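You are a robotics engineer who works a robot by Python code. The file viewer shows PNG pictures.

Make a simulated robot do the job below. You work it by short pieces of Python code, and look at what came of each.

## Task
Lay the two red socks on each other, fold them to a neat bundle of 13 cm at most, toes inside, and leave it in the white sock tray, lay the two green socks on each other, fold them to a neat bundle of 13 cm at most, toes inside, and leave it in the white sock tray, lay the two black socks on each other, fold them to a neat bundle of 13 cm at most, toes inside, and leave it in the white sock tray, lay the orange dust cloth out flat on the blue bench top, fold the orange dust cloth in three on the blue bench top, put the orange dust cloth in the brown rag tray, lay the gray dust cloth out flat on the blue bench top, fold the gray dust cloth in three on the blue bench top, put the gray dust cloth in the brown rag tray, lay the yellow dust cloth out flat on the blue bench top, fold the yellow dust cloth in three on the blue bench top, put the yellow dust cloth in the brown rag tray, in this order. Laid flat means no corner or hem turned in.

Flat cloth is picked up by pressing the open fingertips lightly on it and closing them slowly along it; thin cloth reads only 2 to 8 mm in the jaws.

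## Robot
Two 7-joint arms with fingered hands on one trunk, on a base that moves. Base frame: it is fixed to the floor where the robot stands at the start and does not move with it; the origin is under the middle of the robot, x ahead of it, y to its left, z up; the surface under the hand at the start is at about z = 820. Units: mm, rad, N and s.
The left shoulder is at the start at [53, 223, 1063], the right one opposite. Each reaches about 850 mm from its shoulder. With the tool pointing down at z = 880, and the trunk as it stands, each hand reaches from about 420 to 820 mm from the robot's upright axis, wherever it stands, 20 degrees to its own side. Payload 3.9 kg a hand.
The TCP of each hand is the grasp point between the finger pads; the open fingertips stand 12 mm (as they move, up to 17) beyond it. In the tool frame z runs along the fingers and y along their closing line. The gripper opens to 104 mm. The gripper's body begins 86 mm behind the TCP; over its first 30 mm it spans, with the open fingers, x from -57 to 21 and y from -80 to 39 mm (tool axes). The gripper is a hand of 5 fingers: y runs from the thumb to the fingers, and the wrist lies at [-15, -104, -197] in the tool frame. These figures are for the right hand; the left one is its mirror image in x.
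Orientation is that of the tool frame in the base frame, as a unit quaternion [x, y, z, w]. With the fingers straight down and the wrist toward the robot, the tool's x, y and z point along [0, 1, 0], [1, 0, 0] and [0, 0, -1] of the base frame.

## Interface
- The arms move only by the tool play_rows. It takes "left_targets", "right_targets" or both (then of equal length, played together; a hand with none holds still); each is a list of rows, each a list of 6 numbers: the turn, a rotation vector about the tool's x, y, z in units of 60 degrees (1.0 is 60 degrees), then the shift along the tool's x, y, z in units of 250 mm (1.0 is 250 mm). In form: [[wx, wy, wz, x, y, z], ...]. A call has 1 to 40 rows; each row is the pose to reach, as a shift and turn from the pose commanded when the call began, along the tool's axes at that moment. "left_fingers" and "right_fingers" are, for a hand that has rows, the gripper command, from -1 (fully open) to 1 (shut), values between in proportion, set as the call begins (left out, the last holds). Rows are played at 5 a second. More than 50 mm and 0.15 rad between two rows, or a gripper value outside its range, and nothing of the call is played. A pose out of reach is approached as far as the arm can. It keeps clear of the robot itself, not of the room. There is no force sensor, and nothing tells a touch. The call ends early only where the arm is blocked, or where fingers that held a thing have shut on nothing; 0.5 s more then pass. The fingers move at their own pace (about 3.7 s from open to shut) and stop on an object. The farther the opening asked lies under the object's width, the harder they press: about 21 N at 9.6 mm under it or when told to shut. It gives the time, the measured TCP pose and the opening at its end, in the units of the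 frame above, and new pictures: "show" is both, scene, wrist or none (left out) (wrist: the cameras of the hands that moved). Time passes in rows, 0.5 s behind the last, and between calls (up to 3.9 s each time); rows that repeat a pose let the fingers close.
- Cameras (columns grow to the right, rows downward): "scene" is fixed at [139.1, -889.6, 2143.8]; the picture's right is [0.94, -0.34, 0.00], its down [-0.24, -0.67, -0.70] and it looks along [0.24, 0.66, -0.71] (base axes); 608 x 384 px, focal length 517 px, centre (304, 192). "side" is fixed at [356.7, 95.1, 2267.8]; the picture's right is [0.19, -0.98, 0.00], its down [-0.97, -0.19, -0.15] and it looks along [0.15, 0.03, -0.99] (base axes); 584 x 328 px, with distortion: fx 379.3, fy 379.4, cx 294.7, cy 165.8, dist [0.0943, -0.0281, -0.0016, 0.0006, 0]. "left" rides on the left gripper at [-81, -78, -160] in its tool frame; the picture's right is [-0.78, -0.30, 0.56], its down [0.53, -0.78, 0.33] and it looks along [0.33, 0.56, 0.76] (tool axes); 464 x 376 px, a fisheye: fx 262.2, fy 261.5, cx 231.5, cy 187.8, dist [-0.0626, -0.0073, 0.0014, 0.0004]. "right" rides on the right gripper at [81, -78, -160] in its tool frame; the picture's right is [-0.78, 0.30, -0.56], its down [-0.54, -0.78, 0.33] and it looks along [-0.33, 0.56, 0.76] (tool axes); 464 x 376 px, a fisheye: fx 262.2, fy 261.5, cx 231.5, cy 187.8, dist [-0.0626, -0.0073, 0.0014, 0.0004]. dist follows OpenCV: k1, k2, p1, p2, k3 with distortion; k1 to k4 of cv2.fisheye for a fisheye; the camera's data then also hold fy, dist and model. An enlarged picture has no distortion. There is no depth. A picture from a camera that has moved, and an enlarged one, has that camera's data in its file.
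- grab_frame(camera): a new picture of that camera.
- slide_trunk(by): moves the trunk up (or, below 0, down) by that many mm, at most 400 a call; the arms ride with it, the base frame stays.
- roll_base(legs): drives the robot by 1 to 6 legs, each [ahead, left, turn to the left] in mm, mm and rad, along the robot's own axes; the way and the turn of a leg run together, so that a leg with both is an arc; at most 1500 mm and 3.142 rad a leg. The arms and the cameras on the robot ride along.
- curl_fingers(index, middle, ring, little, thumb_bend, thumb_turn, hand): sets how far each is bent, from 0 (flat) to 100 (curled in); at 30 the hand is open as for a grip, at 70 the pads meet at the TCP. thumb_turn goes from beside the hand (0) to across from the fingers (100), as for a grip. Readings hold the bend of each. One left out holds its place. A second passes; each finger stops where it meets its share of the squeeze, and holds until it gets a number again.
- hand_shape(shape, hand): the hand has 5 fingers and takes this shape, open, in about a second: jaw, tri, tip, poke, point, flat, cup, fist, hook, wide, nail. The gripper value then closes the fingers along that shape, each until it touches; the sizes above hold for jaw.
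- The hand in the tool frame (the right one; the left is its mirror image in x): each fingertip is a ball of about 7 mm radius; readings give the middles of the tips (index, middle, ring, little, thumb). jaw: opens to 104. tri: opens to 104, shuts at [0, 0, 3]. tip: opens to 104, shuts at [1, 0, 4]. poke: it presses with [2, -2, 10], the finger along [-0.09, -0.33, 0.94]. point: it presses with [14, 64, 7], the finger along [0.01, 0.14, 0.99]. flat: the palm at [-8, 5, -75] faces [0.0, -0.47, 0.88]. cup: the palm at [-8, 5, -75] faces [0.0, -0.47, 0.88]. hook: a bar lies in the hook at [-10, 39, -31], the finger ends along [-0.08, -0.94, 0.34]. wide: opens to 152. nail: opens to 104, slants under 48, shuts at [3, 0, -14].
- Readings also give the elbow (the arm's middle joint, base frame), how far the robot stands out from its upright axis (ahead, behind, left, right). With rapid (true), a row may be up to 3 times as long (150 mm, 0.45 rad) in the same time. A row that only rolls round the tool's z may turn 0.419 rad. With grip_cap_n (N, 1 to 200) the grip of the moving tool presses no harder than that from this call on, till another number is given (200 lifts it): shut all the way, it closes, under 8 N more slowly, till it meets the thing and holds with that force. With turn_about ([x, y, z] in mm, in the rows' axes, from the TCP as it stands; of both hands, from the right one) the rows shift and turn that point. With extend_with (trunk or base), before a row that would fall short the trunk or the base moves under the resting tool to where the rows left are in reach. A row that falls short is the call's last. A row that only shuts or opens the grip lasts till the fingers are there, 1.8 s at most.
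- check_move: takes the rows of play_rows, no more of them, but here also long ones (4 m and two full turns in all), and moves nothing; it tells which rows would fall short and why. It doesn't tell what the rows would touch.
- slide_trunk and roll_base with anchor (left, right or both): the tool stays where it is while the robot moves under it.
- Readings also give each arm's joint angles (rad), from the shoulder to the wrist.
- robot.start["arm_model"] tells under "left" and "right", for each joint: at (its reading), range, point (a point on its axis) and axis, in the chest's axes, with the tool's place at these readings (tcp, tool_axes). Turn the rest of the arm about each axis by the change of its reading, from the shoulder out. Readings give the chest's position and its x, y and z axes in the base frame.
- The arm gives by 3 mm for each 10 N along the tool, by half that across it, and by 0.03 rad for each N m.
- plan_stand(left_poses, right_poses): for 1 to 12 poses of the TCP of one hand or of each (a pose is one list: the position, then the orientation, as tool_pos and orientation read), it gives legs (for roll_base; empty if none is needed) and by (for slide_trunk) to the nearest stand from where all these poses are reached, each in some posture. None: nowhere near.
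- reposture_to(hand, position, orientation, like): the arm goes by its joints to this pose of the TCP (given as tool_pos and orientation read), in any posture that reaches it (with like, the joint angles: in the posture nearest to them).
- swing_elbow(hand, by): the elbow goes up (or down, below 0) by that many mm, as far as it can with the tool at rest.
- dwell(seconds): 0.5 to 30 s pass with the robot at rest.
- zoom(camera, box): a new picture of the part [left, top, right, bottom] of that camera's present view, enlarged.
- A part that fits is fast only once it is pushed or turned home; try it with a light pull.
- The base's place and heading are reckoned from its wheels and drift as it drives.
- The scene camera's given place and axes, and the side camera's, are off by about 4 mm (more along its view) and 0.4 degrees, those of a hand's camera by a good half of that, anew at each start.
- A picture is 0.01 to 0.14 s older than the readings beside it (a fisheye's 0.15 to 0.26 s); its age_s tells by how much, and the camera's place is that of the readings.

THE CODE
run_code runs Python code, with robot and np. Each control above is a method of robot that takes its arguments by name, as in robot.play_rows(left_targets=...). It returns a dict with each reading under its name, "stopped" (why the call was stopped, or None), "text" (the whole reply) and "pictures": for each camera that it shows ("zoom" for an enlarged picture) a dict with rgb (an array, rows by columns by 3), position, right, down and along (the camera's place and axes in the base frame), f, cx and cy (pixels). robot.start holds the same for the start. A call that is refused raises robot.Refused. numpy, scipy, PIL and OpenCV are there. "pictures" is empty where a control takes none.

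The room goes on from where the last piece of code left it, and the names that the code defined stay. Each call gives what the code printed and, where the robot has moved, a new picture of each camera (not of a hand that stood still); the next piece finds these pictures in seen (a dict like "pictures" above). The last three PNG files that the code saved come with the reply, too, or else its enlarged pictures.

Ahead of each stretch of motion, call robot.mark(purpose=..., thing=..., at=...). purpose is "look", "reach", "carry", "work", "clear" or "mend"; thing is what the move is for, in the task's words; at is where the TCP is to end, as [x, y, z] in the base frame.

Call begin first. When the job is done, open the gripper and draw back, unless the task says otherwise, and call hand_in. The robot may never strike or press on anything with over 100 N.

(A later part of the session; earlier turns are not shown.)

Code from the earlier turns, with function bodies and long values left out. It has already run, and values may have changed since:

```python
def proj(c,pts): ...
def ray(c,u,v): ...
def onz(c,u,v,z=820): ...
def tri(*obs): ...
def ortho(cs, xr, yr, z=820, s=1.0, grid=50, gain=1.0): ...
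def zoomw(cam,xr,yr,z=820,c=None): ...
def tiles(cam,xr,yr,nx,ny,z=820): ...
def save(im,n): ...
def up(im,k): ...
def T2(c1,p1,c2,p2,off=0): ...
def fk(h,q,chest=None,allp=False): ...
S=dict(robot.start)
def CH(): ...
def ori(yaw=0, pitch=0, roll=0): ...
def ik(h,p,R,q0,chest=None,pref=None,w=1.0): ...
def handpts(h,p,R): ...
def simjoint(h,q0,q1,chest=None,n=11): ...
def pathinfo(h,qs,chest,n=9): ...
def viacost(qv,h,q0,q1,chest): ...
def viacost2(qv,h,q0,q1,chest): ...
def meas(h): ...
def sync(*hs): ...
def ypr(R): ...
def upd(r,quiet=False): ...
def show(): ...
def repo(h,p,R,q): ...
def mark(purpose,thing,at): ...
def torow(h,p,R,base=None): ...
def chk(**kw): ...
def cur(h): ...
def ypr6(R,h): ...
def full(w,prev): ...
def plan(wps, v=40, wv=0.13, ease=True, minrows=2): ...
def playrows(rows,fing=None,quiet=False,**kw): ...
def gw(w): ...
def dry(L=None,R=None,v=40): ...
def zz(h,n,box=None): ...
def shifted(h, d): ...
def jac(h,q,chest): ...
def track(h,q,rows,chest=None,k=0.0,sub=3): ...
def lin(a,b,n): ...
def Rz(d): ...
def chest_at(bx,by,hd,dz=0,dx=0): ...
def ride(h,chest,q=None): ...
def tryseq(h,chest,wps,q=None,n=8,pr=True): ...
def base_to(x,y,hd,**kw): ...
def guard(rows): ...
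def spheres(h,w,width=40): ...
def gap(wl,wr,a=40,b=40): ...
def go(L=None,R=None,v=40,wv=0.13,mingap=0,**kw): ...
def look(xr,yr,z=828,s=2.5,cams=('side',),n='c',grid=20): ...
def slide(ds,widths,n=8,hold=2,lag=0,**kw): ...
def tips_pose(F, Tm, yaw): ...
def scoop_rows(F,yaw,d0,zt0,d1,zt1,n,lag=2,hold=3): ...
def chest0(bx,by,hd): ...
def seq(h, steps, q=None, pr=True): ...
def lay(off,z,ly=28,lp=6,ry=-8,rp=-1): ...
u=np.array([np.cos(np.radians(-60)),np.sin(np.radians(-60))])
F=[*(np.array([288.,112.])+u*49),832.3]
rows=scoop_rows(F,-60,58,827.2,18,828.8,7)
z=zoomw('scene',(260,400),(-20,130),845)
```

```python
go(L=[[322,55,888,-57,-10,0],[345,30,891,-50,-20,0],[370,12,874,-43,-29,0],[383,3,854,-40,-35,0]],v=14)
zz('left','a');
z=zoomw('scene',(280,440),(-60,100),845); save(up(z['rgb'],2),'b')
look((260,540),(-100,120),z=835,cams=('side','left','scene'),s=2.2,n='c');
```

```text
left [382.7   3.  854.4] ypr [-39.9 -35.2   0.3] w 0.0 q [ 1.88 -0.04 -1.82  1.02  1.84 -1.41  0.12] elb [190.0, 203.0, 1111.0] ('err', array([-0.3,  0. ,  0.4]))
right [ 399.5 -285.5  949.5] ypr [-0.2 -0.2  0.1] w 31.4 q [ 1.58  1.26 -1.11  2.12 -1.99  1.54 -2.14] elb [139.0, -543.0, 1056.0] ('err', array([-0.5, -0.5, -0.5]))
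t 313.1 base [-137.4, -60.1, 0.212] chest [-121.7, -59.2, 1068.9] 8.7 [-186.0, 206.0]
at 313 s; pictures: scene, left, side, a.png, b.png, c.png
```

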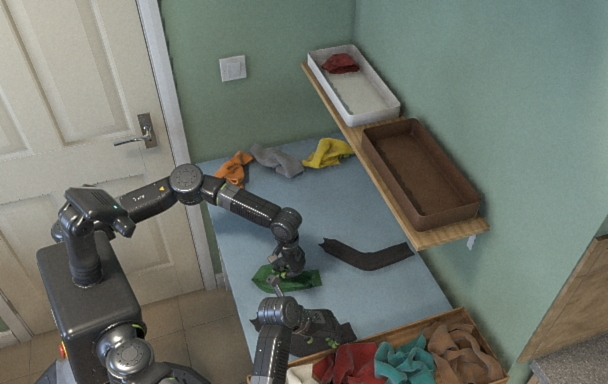

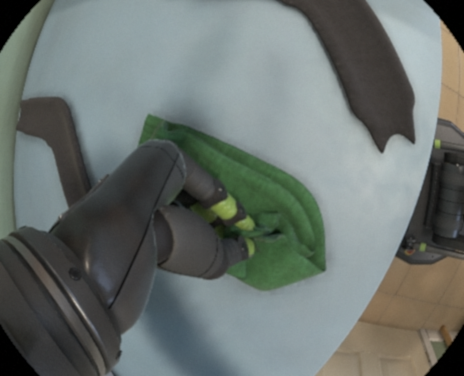

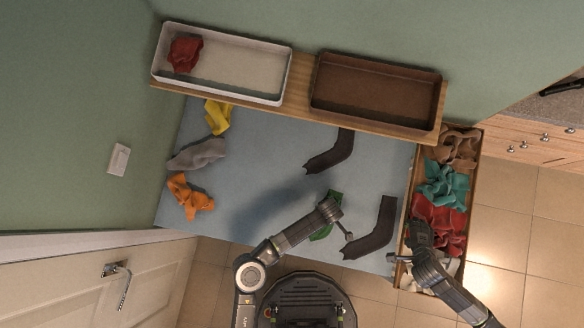

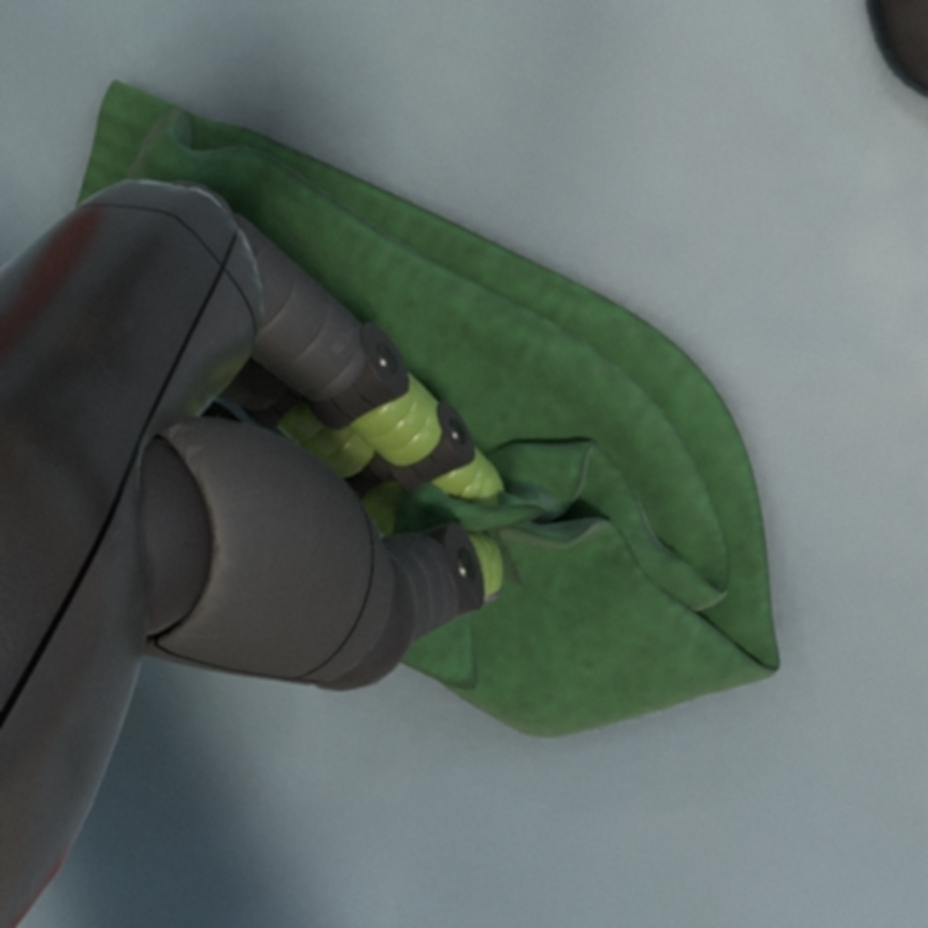

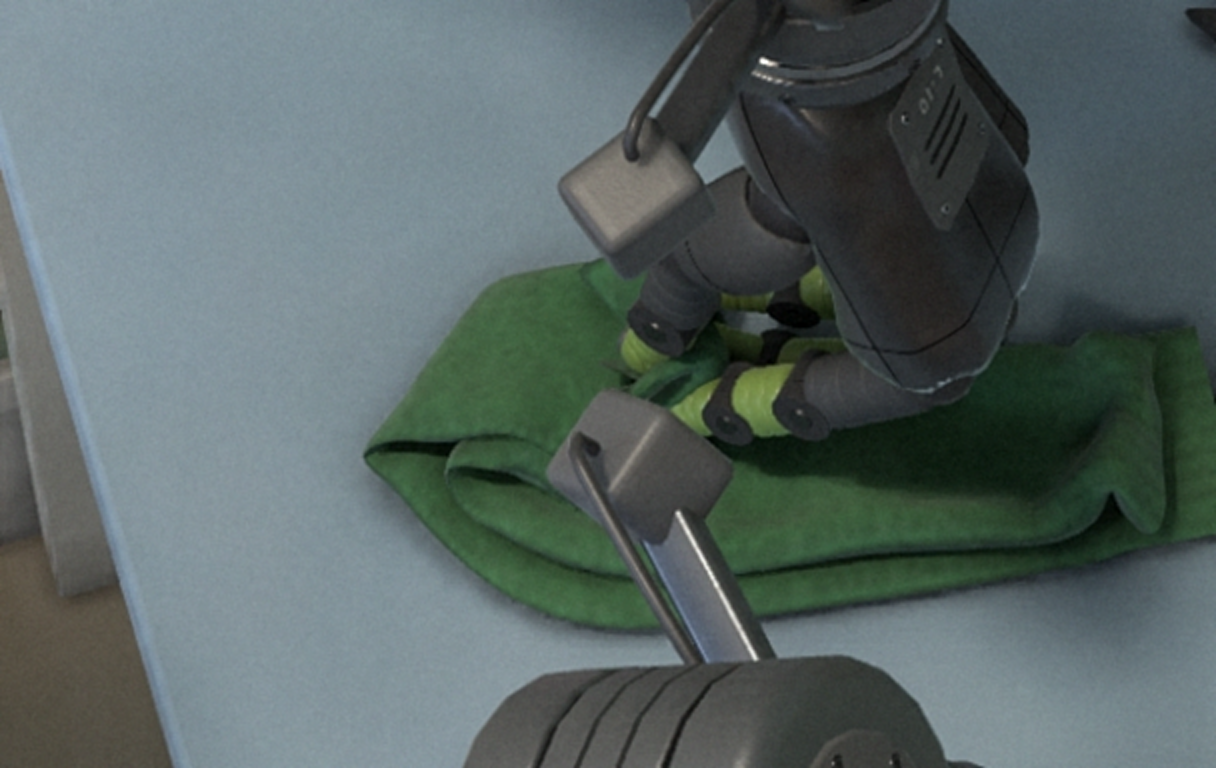

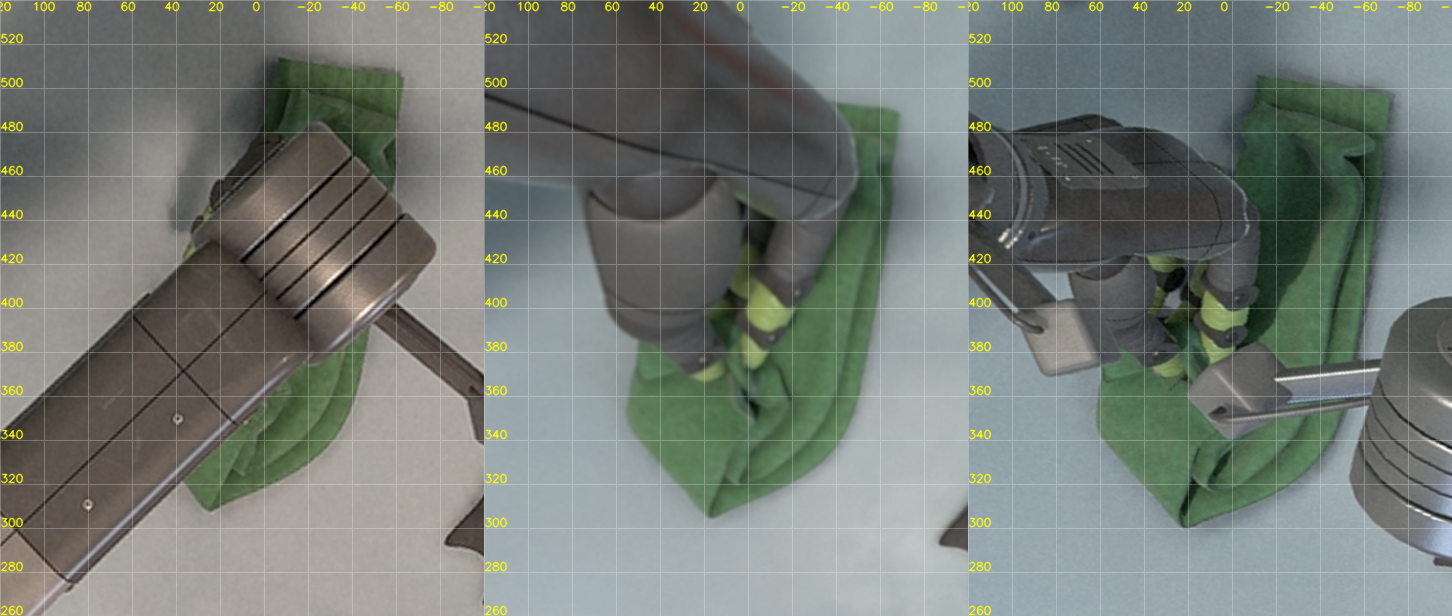

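```python
c=cur('left')
playrows({'left':np.array([c+np.array([3,-2.5,2,0,0,0])*s for s in (.25,.5,.75,1)])},{'left':gw(18)},quiet=True)
mark('reach','green socks',[488,-34,833])
go(L=[[405,-14,878,-38,-33,0],[450,-28,890,-22,-18,0],[487,-34,868,-9,-5,0]],v=[16,30,30],wl=None)
zz('left','a');
z=zoomw('scene',(280,540),(-80,80),835); save(up(z['rgb'],2),'b')
look((280,540),(-100,100),z=828,cams=('side','left','scene'),s=2.4,n='c');
```

```text
left [486.6 -33.9 867.9] ypr [-9.  -5.1  0.2] w 18.2 q [ 1.82 -0.01 -1.7   1.08  1.31 -1.1   0.83] elb [192.0, 214.0, 1092.0] ('err', array([-0.4,  0.1, -0.1]))
right [ 399.5 -285.5  949.5] ypr [-0.2 -0.2  0.1] w 31.4 q [ 1.58  1.26 -1.1   2.12 -1.99  1.54 -2.14] elb [139.0, -543.0, 1055.0] ('err', array([-0.5, -0.5, -0.5]))
t 317.1 base [-137.4, -60.1, 0.212] chest [-121.5, -59.0, 1068.0] 8.8 [-186.0, 206.0]
at 317 s; pictures: scene, left, side, a.png, b.png, c.png
```

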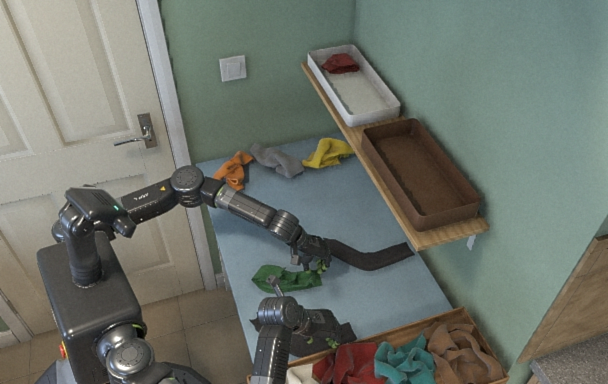

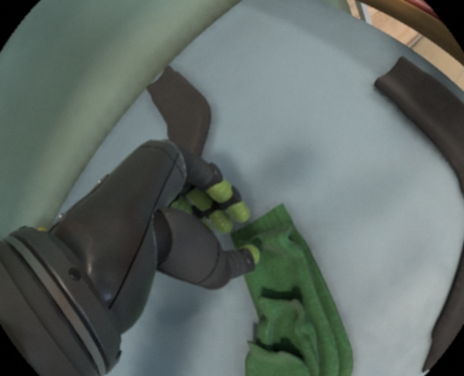

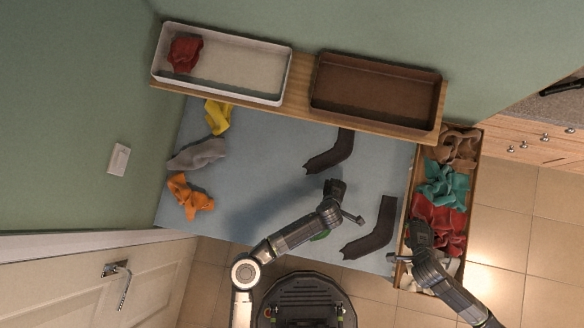

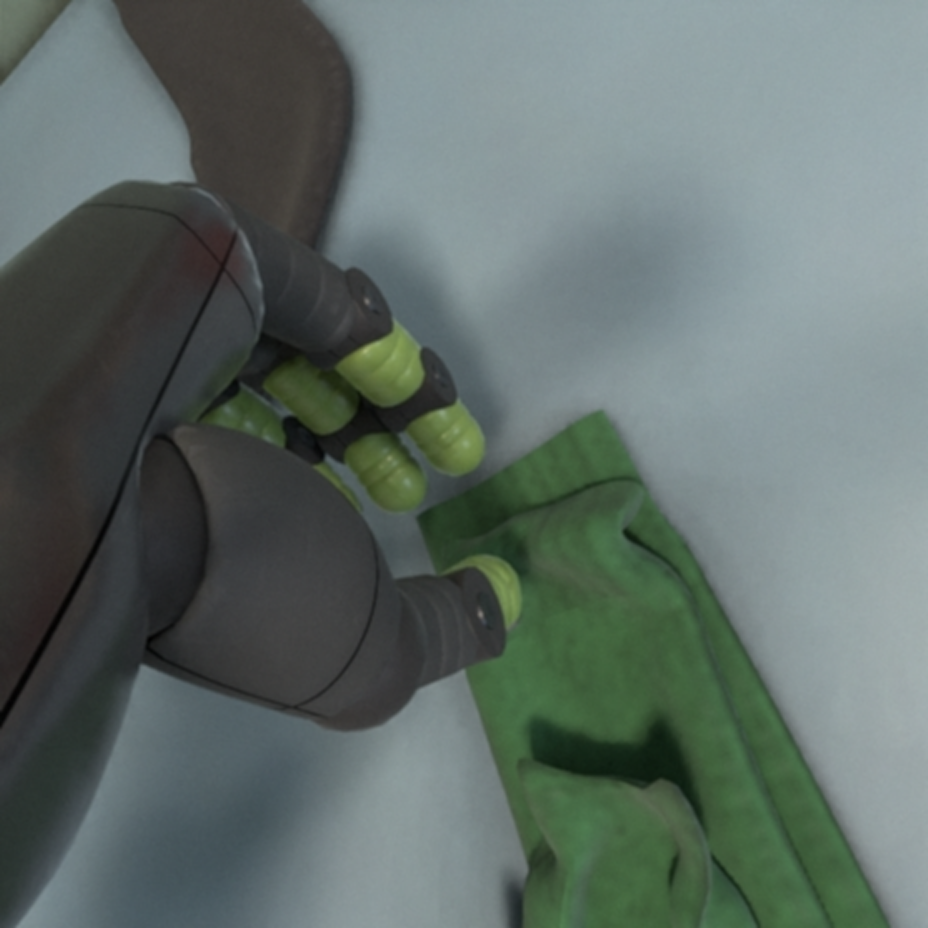

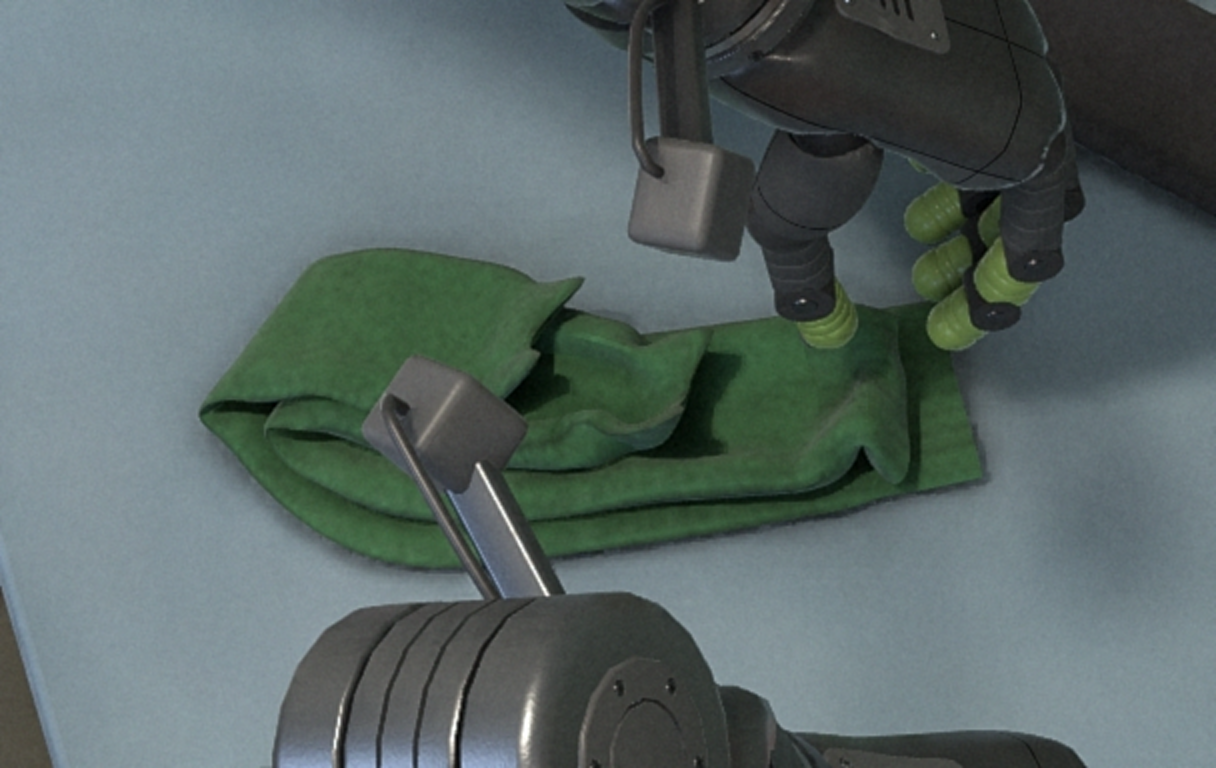

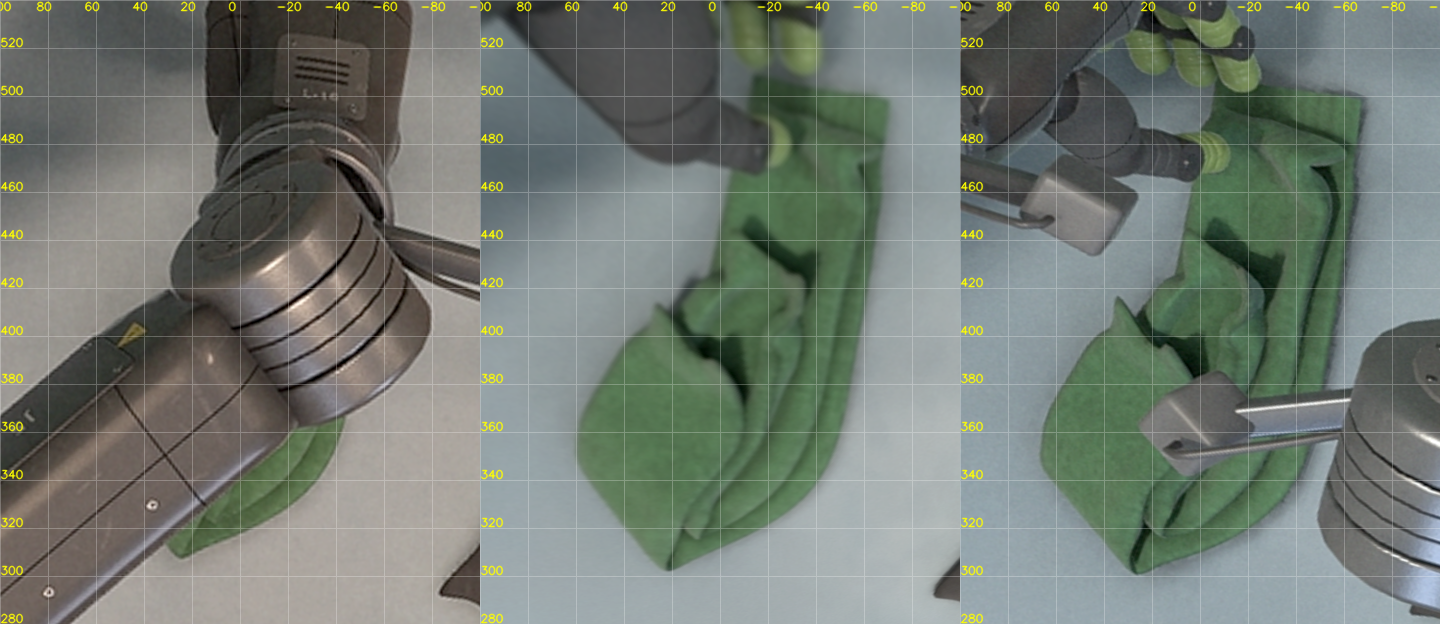

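```python
def scoop2(Fix,yaw,d0,z0,d1,z1,n,fixed='thumb',hold=2):
    u=np.array([np.cos(np.radians(yaw)),np.sin(np.radians(yaw)),0]); rows=[]
    for s in list(np.linspace(0,1,n+1))+[1]*hold:
        M=np.array(Fix,float)+(1 if fixed=='thumb' else -1)*u*(d0+(d1-d0)*s); M[2]=z0+(z1-z0)*s
        rows.append((tips_pose(M,Fix,yaw) if fixed=='thumb' else tips_pose(Fix,M,yaw))[0])
    return np.array(rows)
rows=scoop2([456,-35,831.8],-9,58,827,18,828,6)
print(rows.round(1))
go(L=[[486,-39,850,-9,-5,0],list(rows[0])],v=[10,7],wl=44)
playrows({'left':rows[1:]},{'left':1})
print(S['left_fingertips'])
zz('left','a');
z=zoomw('scene',(400,540),(-90,30),835); save(up(z['rgb'],2),'b')
```

```text
[[484.9 -39.6 832.9  -9.   -4.7   0. ]
 [481.7 -39.1 833.   -9.   -5.2   0. ]
 [478.4 -38.5 833.   -9.   -5.7   0. ]
 [475.2 -38.  833.1  -9.   -6.5   0. ]
 [471.9 -37.5 833.2  -9.   -7.5   0. ]
 [468.7 -37.  833.3  -9.   -9.1   0. ]
 [465.6 -36.5 833.3  -9.  -11.9   0. ]
 [465.6 -36.5 833.3  -9.  -11.9   0. ]
 [465.6 -36.5 833.3  -9.  -11.9   0. ]]
left [484.8 -39.6 834.1] ypr [-9.1 -4.6  0.1] w 41.2 q [ 1.76 -0.02 -1.72  1.09  1.25 -1.06  0.87] elb [193.0, 212.0, 1073.0] ('err', array([-0.1, -0. ,  1.2]))
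right [ 399.5 -285.3  949.6] ypr [-0.2 -0.2  0.1] w 31.4 q [ 1.58  1.26 -1.1   2.12 -1.99  1.54 -2.14] elb [139.0, -543.0, 1055.0] ('err', array([-0.5, -0.3, -0.4]))
t 318.4 base [-137.4, -60.1, 0.212] chest [-121.5, -59.0, 1068.1] 8.8 [-186.0, 206.0]
left [466.1 -35.2 834.7] ypr [ -8.8 -11.8  -0. ] w 0.0 q [ 1.76 -0.04 -1.68  1.04  1.35 -1.16  0.78] elb [194.0, 207.0, 1073.0] ('err', array([0.5, 1.3, 1.4]))
right [ 399.4 -285.3  949.6] ypr [-0.2 -0.2  0.1] w 31.4 q [ 1.58  1.26 -1.1   2.12 -1.99  1.54 -2.14] elb [140.0, -543.0, 1055.0] ('err', array([-0.6, -0.3, -0.4]))
t 320.5 base [-137.4, -60.1, 0.212] chest [-121.8, -59.0, 1068.0] 8.8 [-186.0, 206.0]
[[-5.9, 7.9, 5.0], [12.0, 3.3, 5.9], [28.1, 1.9, -0.7], [43.5, 5.6, -12.7], [-0.3, -10.6, 5.4]]
at 321 s; pictures: scene, left, side, a.png, b.png
```

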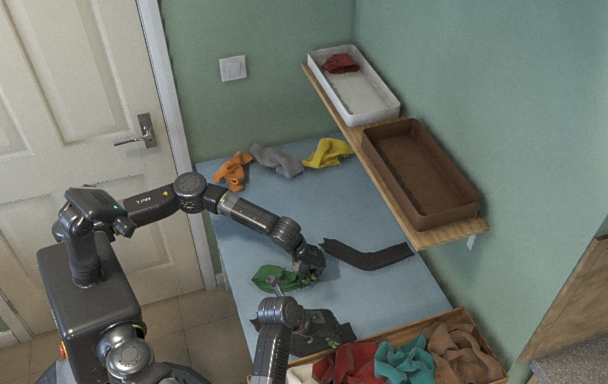

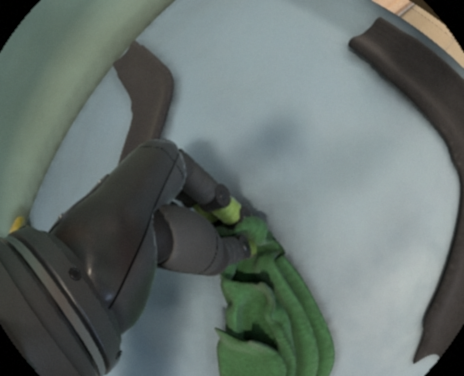

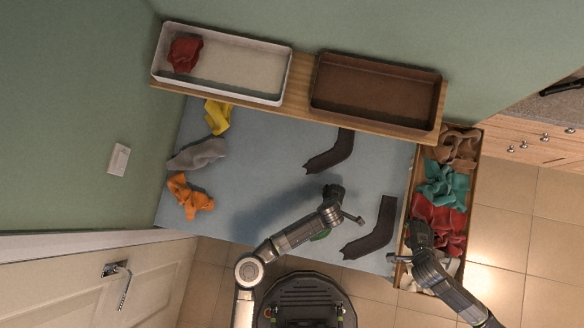

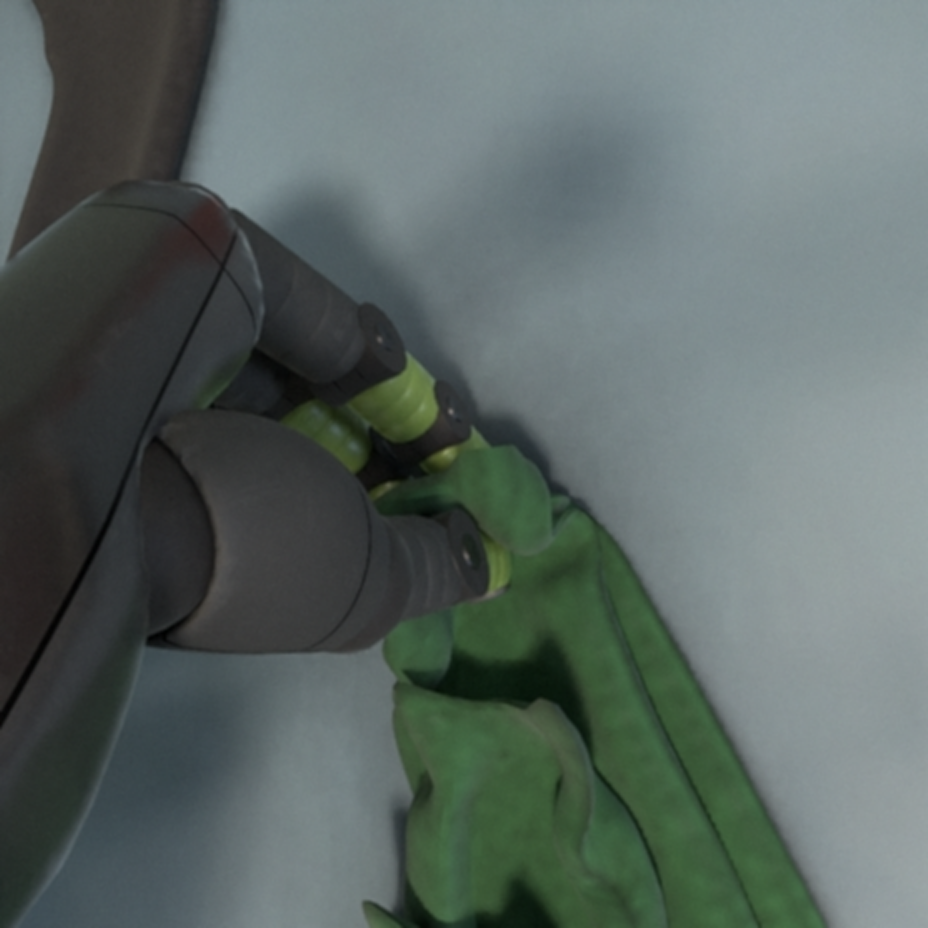

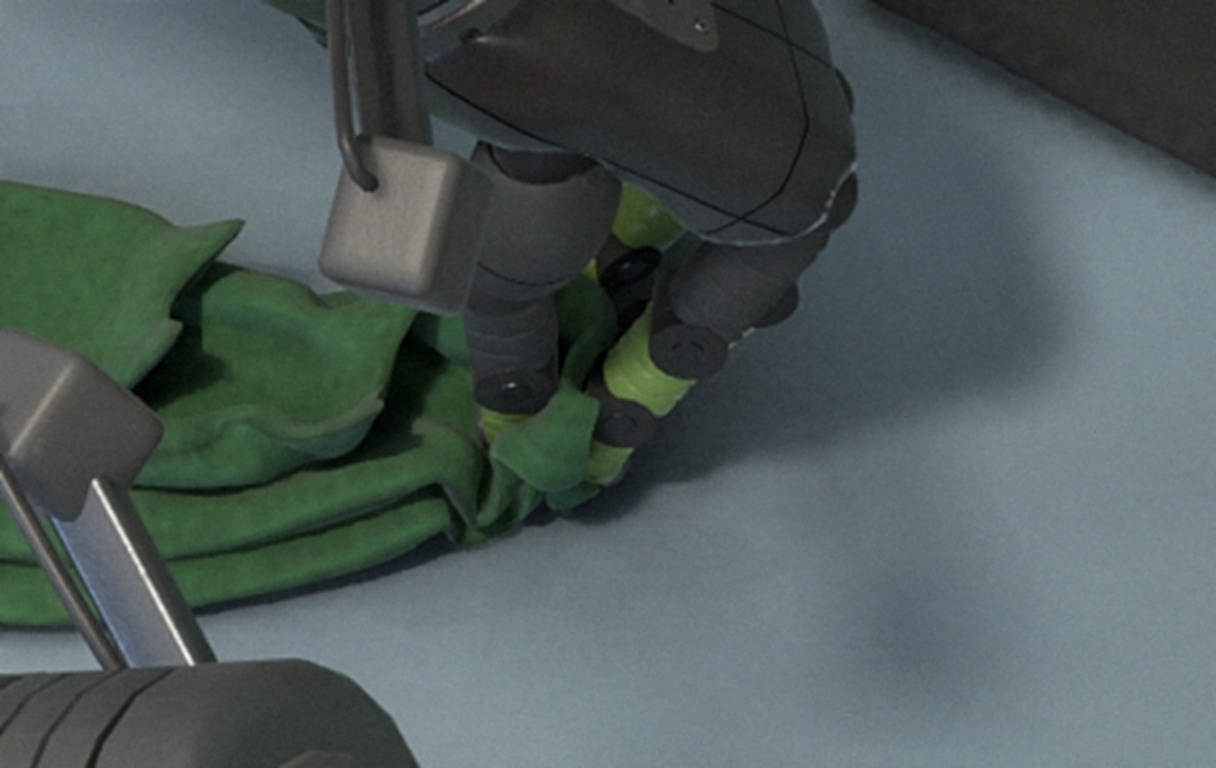

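```python
mark('work','green socks',[365,5,860])
go(L=[[458,-34,856,-10,-6,0],[436,-30,880,-14,4,0],[408,-22,890,-22,16,0],[384,-8,882,-30,26,0]],v=12)
zz('left','a');
z=zoomw('scene',(290,450),(-80,80),845); save(up(z['rgb'],2),'b')
look((280,480),(-100,100),z=838,cams=('side','left','scene'),s=2.4,n='c');
```

```text
left [383.   -8.3 881.5] ypr [-30.   25.9   0.1] w 0.0 q [ 1.69  0.53 -1.7   2.    0.47 -0.78  1.24] elb [122.0, 376.0, 1052.0] ('err', array([-1. , -0.3, -0.5]))
right [ 399.5 -285.5  949.5] ypr [-0.2 -0.2  0.1] w 31.4 q [ 1.58  1.26 -1.11  2.12 -1.99  1.54 -2.14] elb [139.0, -543.0, 1056.0] ('err', array([-0.5, -0.5, -0.5]))
t 324.3 base [-137.4, -60.1, 0.212] chest [-122.4, -58.3, 1068.7] 8.7 [-186.0, 206.0]
at 324 s; pictures: scene, left, side, a.png, b.png, c.png
```

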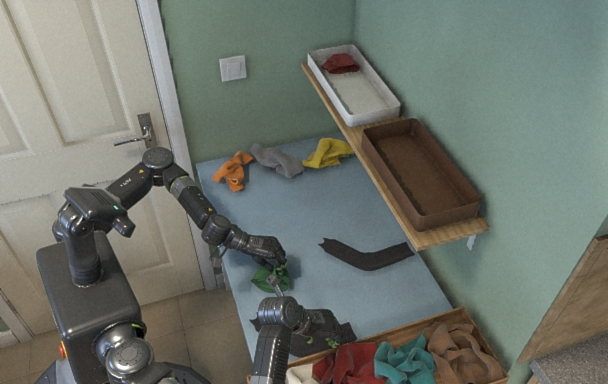

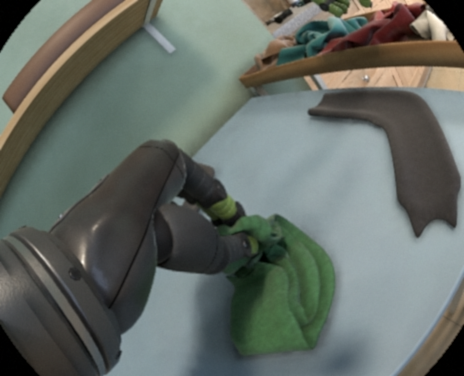

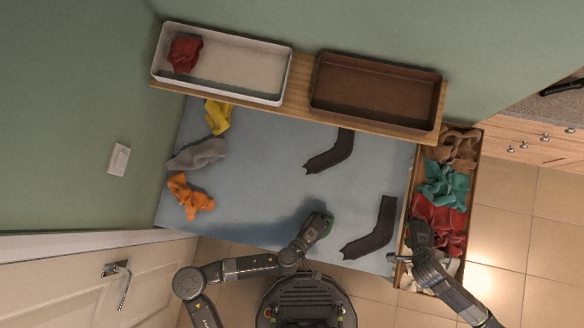

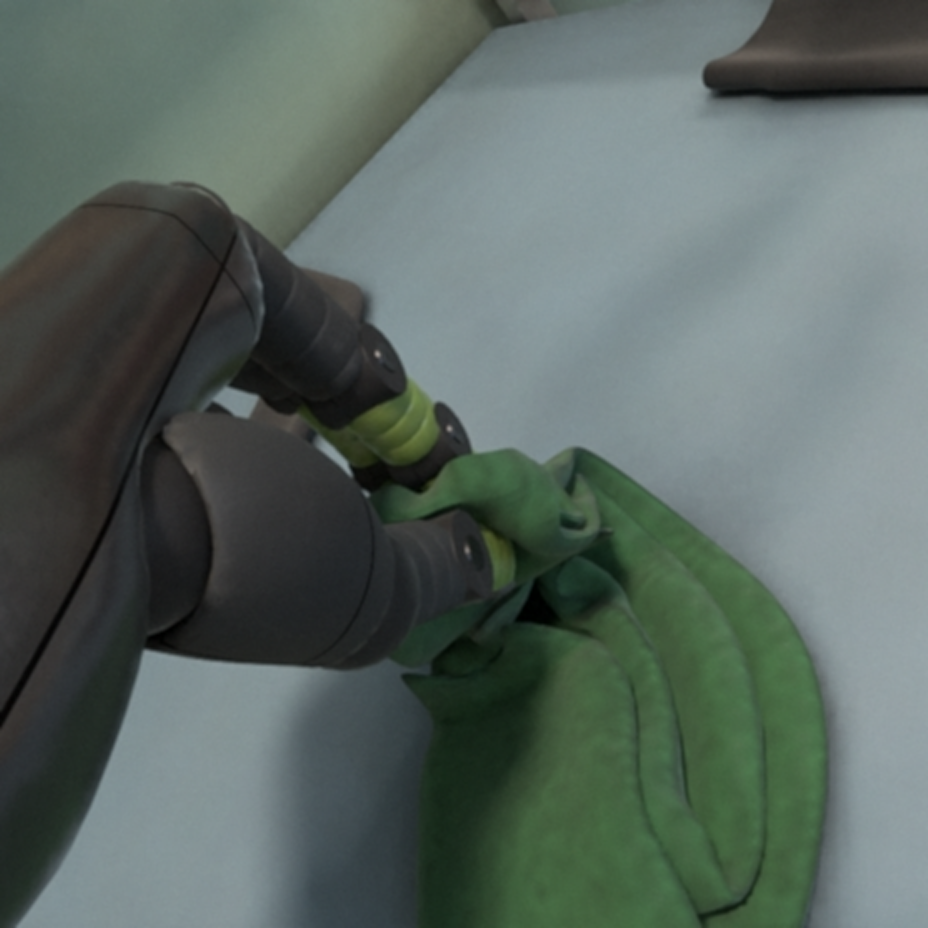

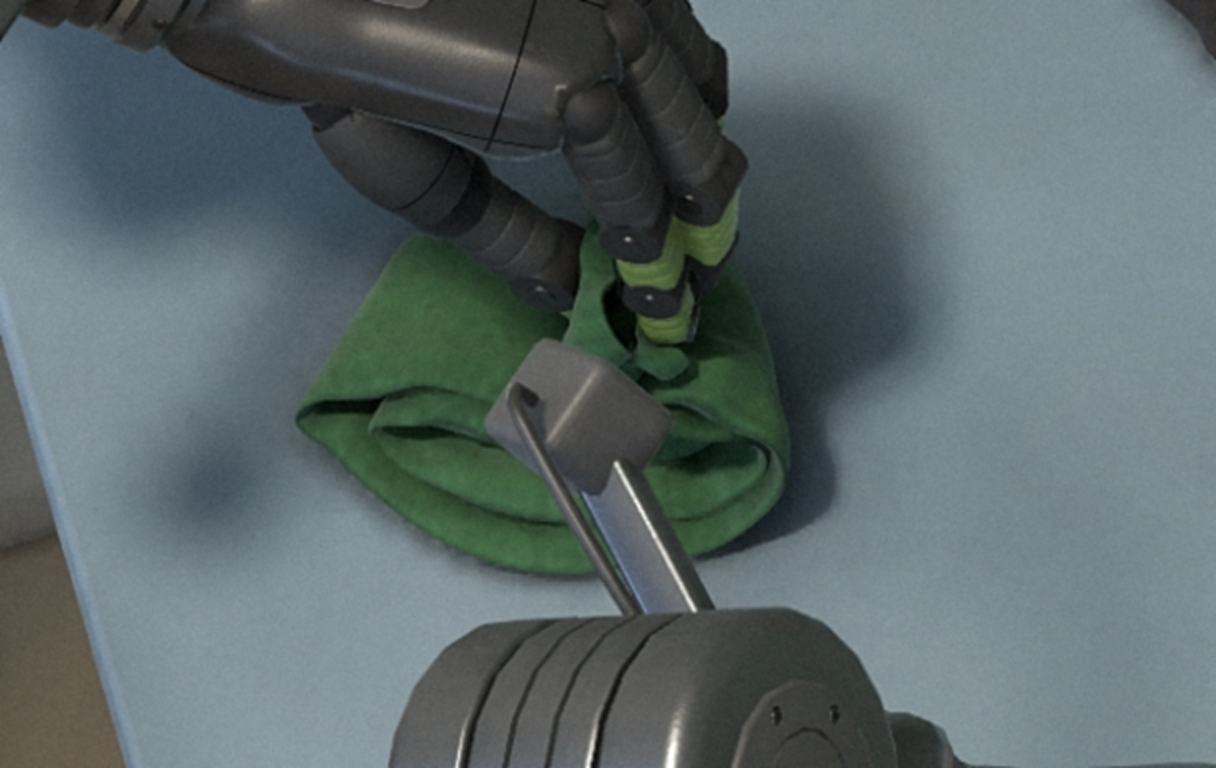

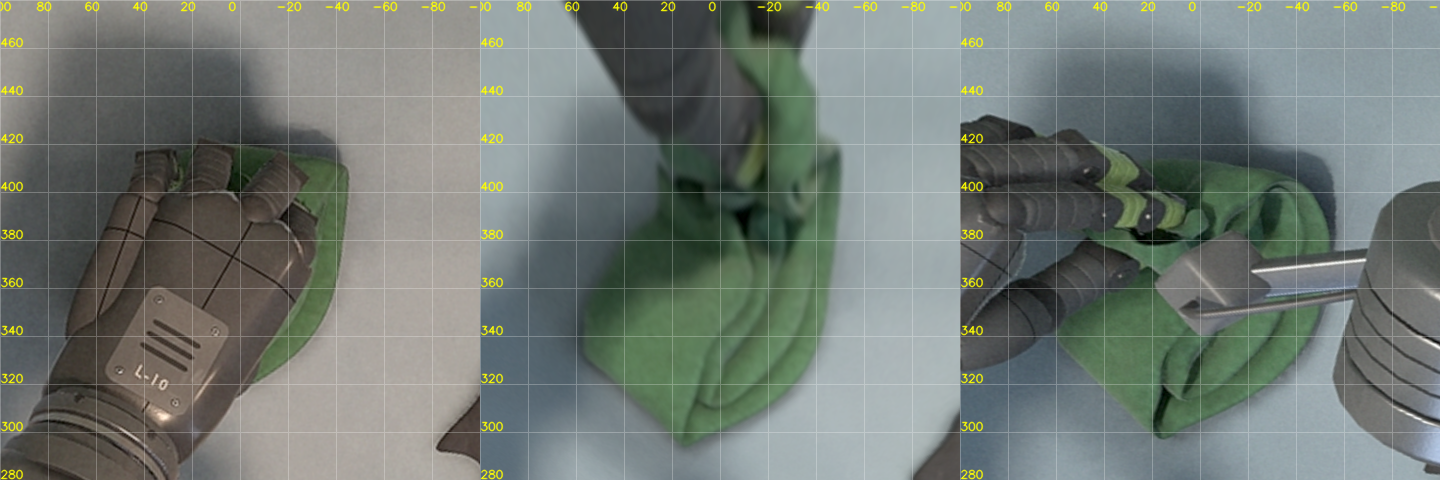

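```python
go(L=[[372,0,872,-32,31,0],[364,5,861,-33,35,0]],v=9,quiet=True)
c=cur('left'); u=np.array([np.cos(np.radians(-33)),np.sin(np.radians(-33)),0])
playrows({'left':np.array([c+np.r_[-u*12+[0,0,5],0,0,0]*s for s in (.15,.4,.7,1,1)])},{'left':gw(24)},quiet=True)
go(L=[[335,24,884,-34,30,0],[325,32,905,-35,22,0]],v=[10,18])
zz('left','a');
z=zoomw('scene',(290,450),(-80,80),845); save(up(z['rgb'],2),'b')
look((280,480),(-100,100),z=840,cams=('side','left','scene'),s=2.4,n='c');
```

```text
left [324.9  32.5 905.2] ypr [-35.1  22.2   0.3] w 24.8 q [ 1.86  0.72 -1.77  2.19  0.69 -0.71  1.12] elb [77.0, 420.0, 1093.0] ('err', array([-0.1,  0.5,  0.2]))
right [ 399.5 -285.5  949.5] ypr [-0.2 -0.2  0.1] w 31.4 q [ 1.58  1.26 -1.1   2.11 -1.99  1.54 -2.14] elb [139.0, -543.0, 1055.0] ('err', array([-0.5, -0.5, -0.5]))
t 328.8 base [-137.4, -60.1, 0.212] chest [-122.4, -58.1, 1067.7] 8.8 [-186.0, 206.0]
at 329 s; pictures: scene, left, side, a.png, b.png, c.png
```

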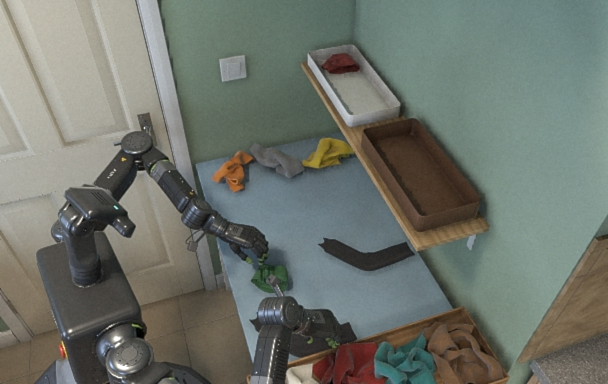

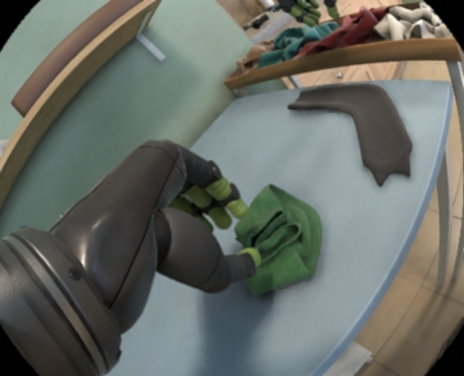

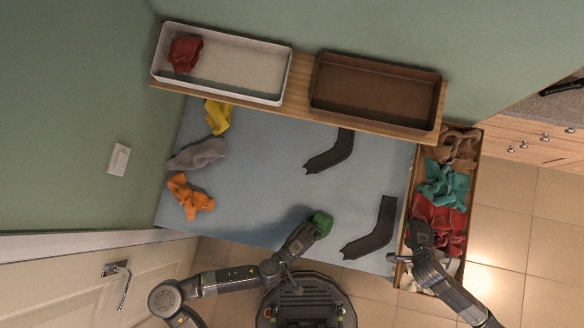

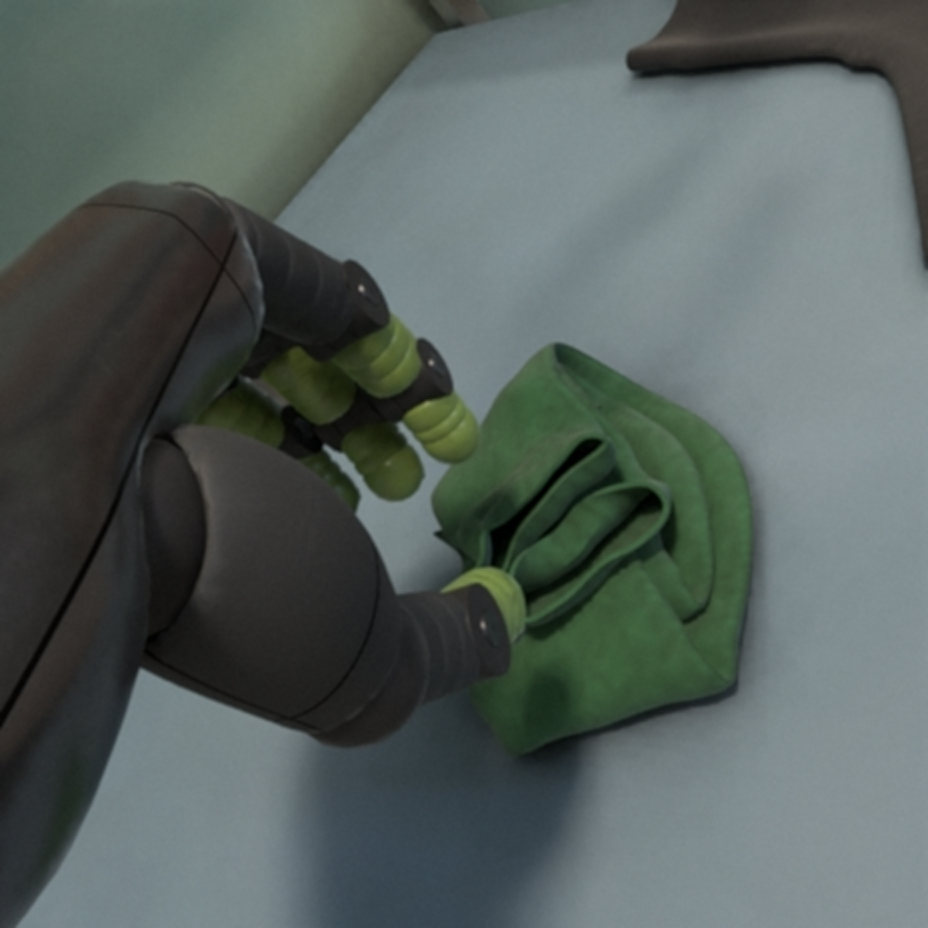

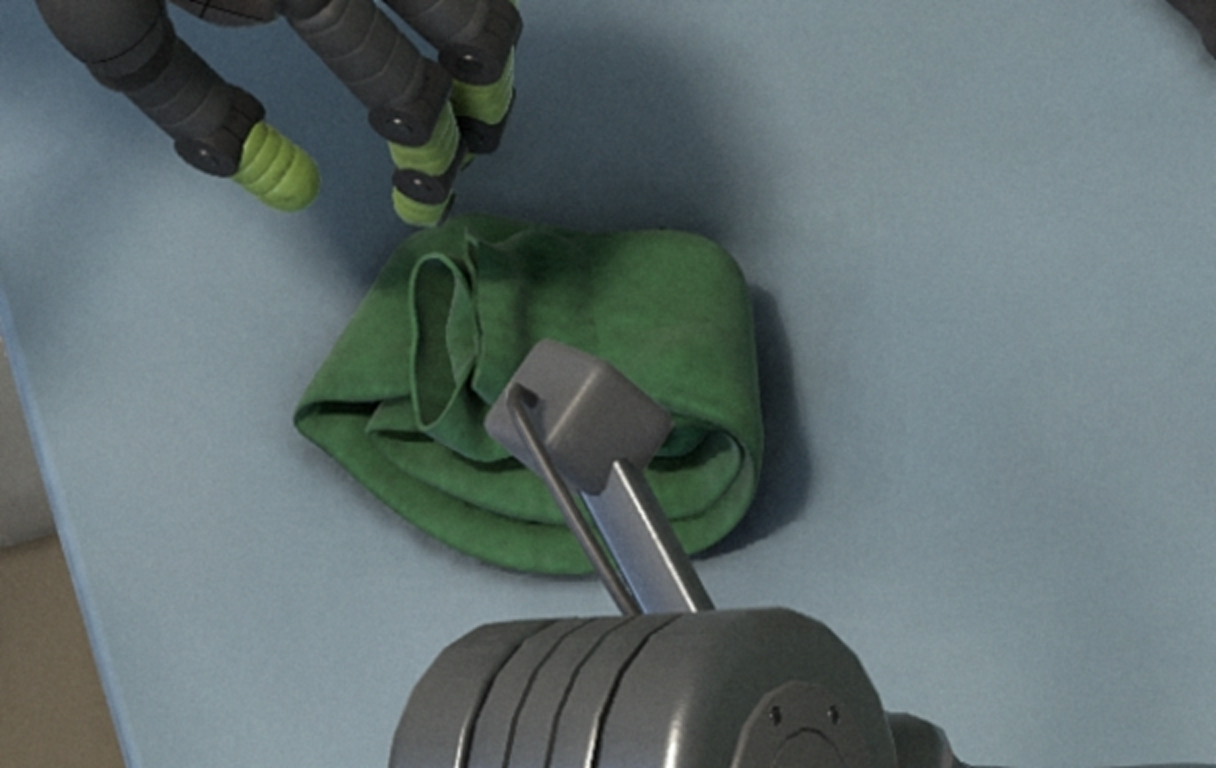

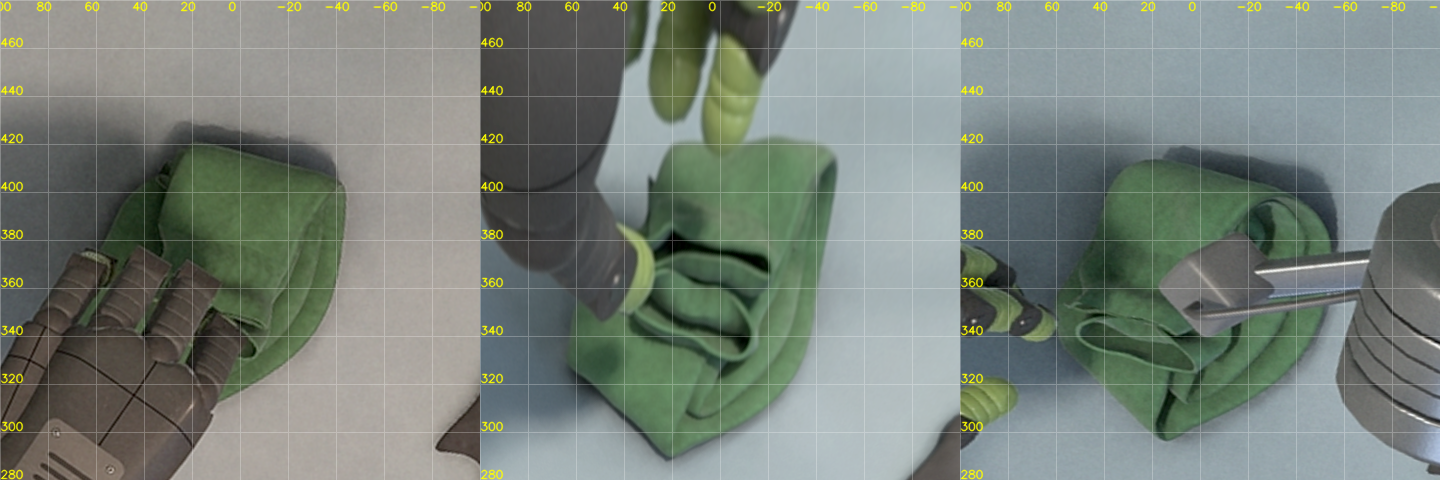

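```python
za=zz('left','a')
for n_,a,b in [('outer R',(603,437),(472,385)),('inner R',(668,497),(422,430)),('crease1 R',(735,685),(297,415)),('crease2 R',(556,345),(745,440)),('inner L',(520,622),(432,255))]:
    print(n_,T2(za,a,z,b))
print('horn',onz(za,436/2,535/2,842),'crease1 L',onz(za,520/2,755/2,830))
```

```text
outer R (array([335.6, -11.2, 869.7]), [0.8, 0.8])
inner R (array([322.8,  -8.3, 853. ]), [1.1, 1.1])
crease1 R (array([297.2,  20.6, 830.9]), [2.4, 2.4])
crease2 R (array([394.5, -39.5, 854.9]), [1.6, 1.6])
inner L (array([339.3,  38.2, 854.8]), [2.0, 2.0])
horn [401.90768228  30.01831256 842.        ] crease1 L [335.51879699  63.72104834 830.        ]
at 329 s; pictures: a.png
```

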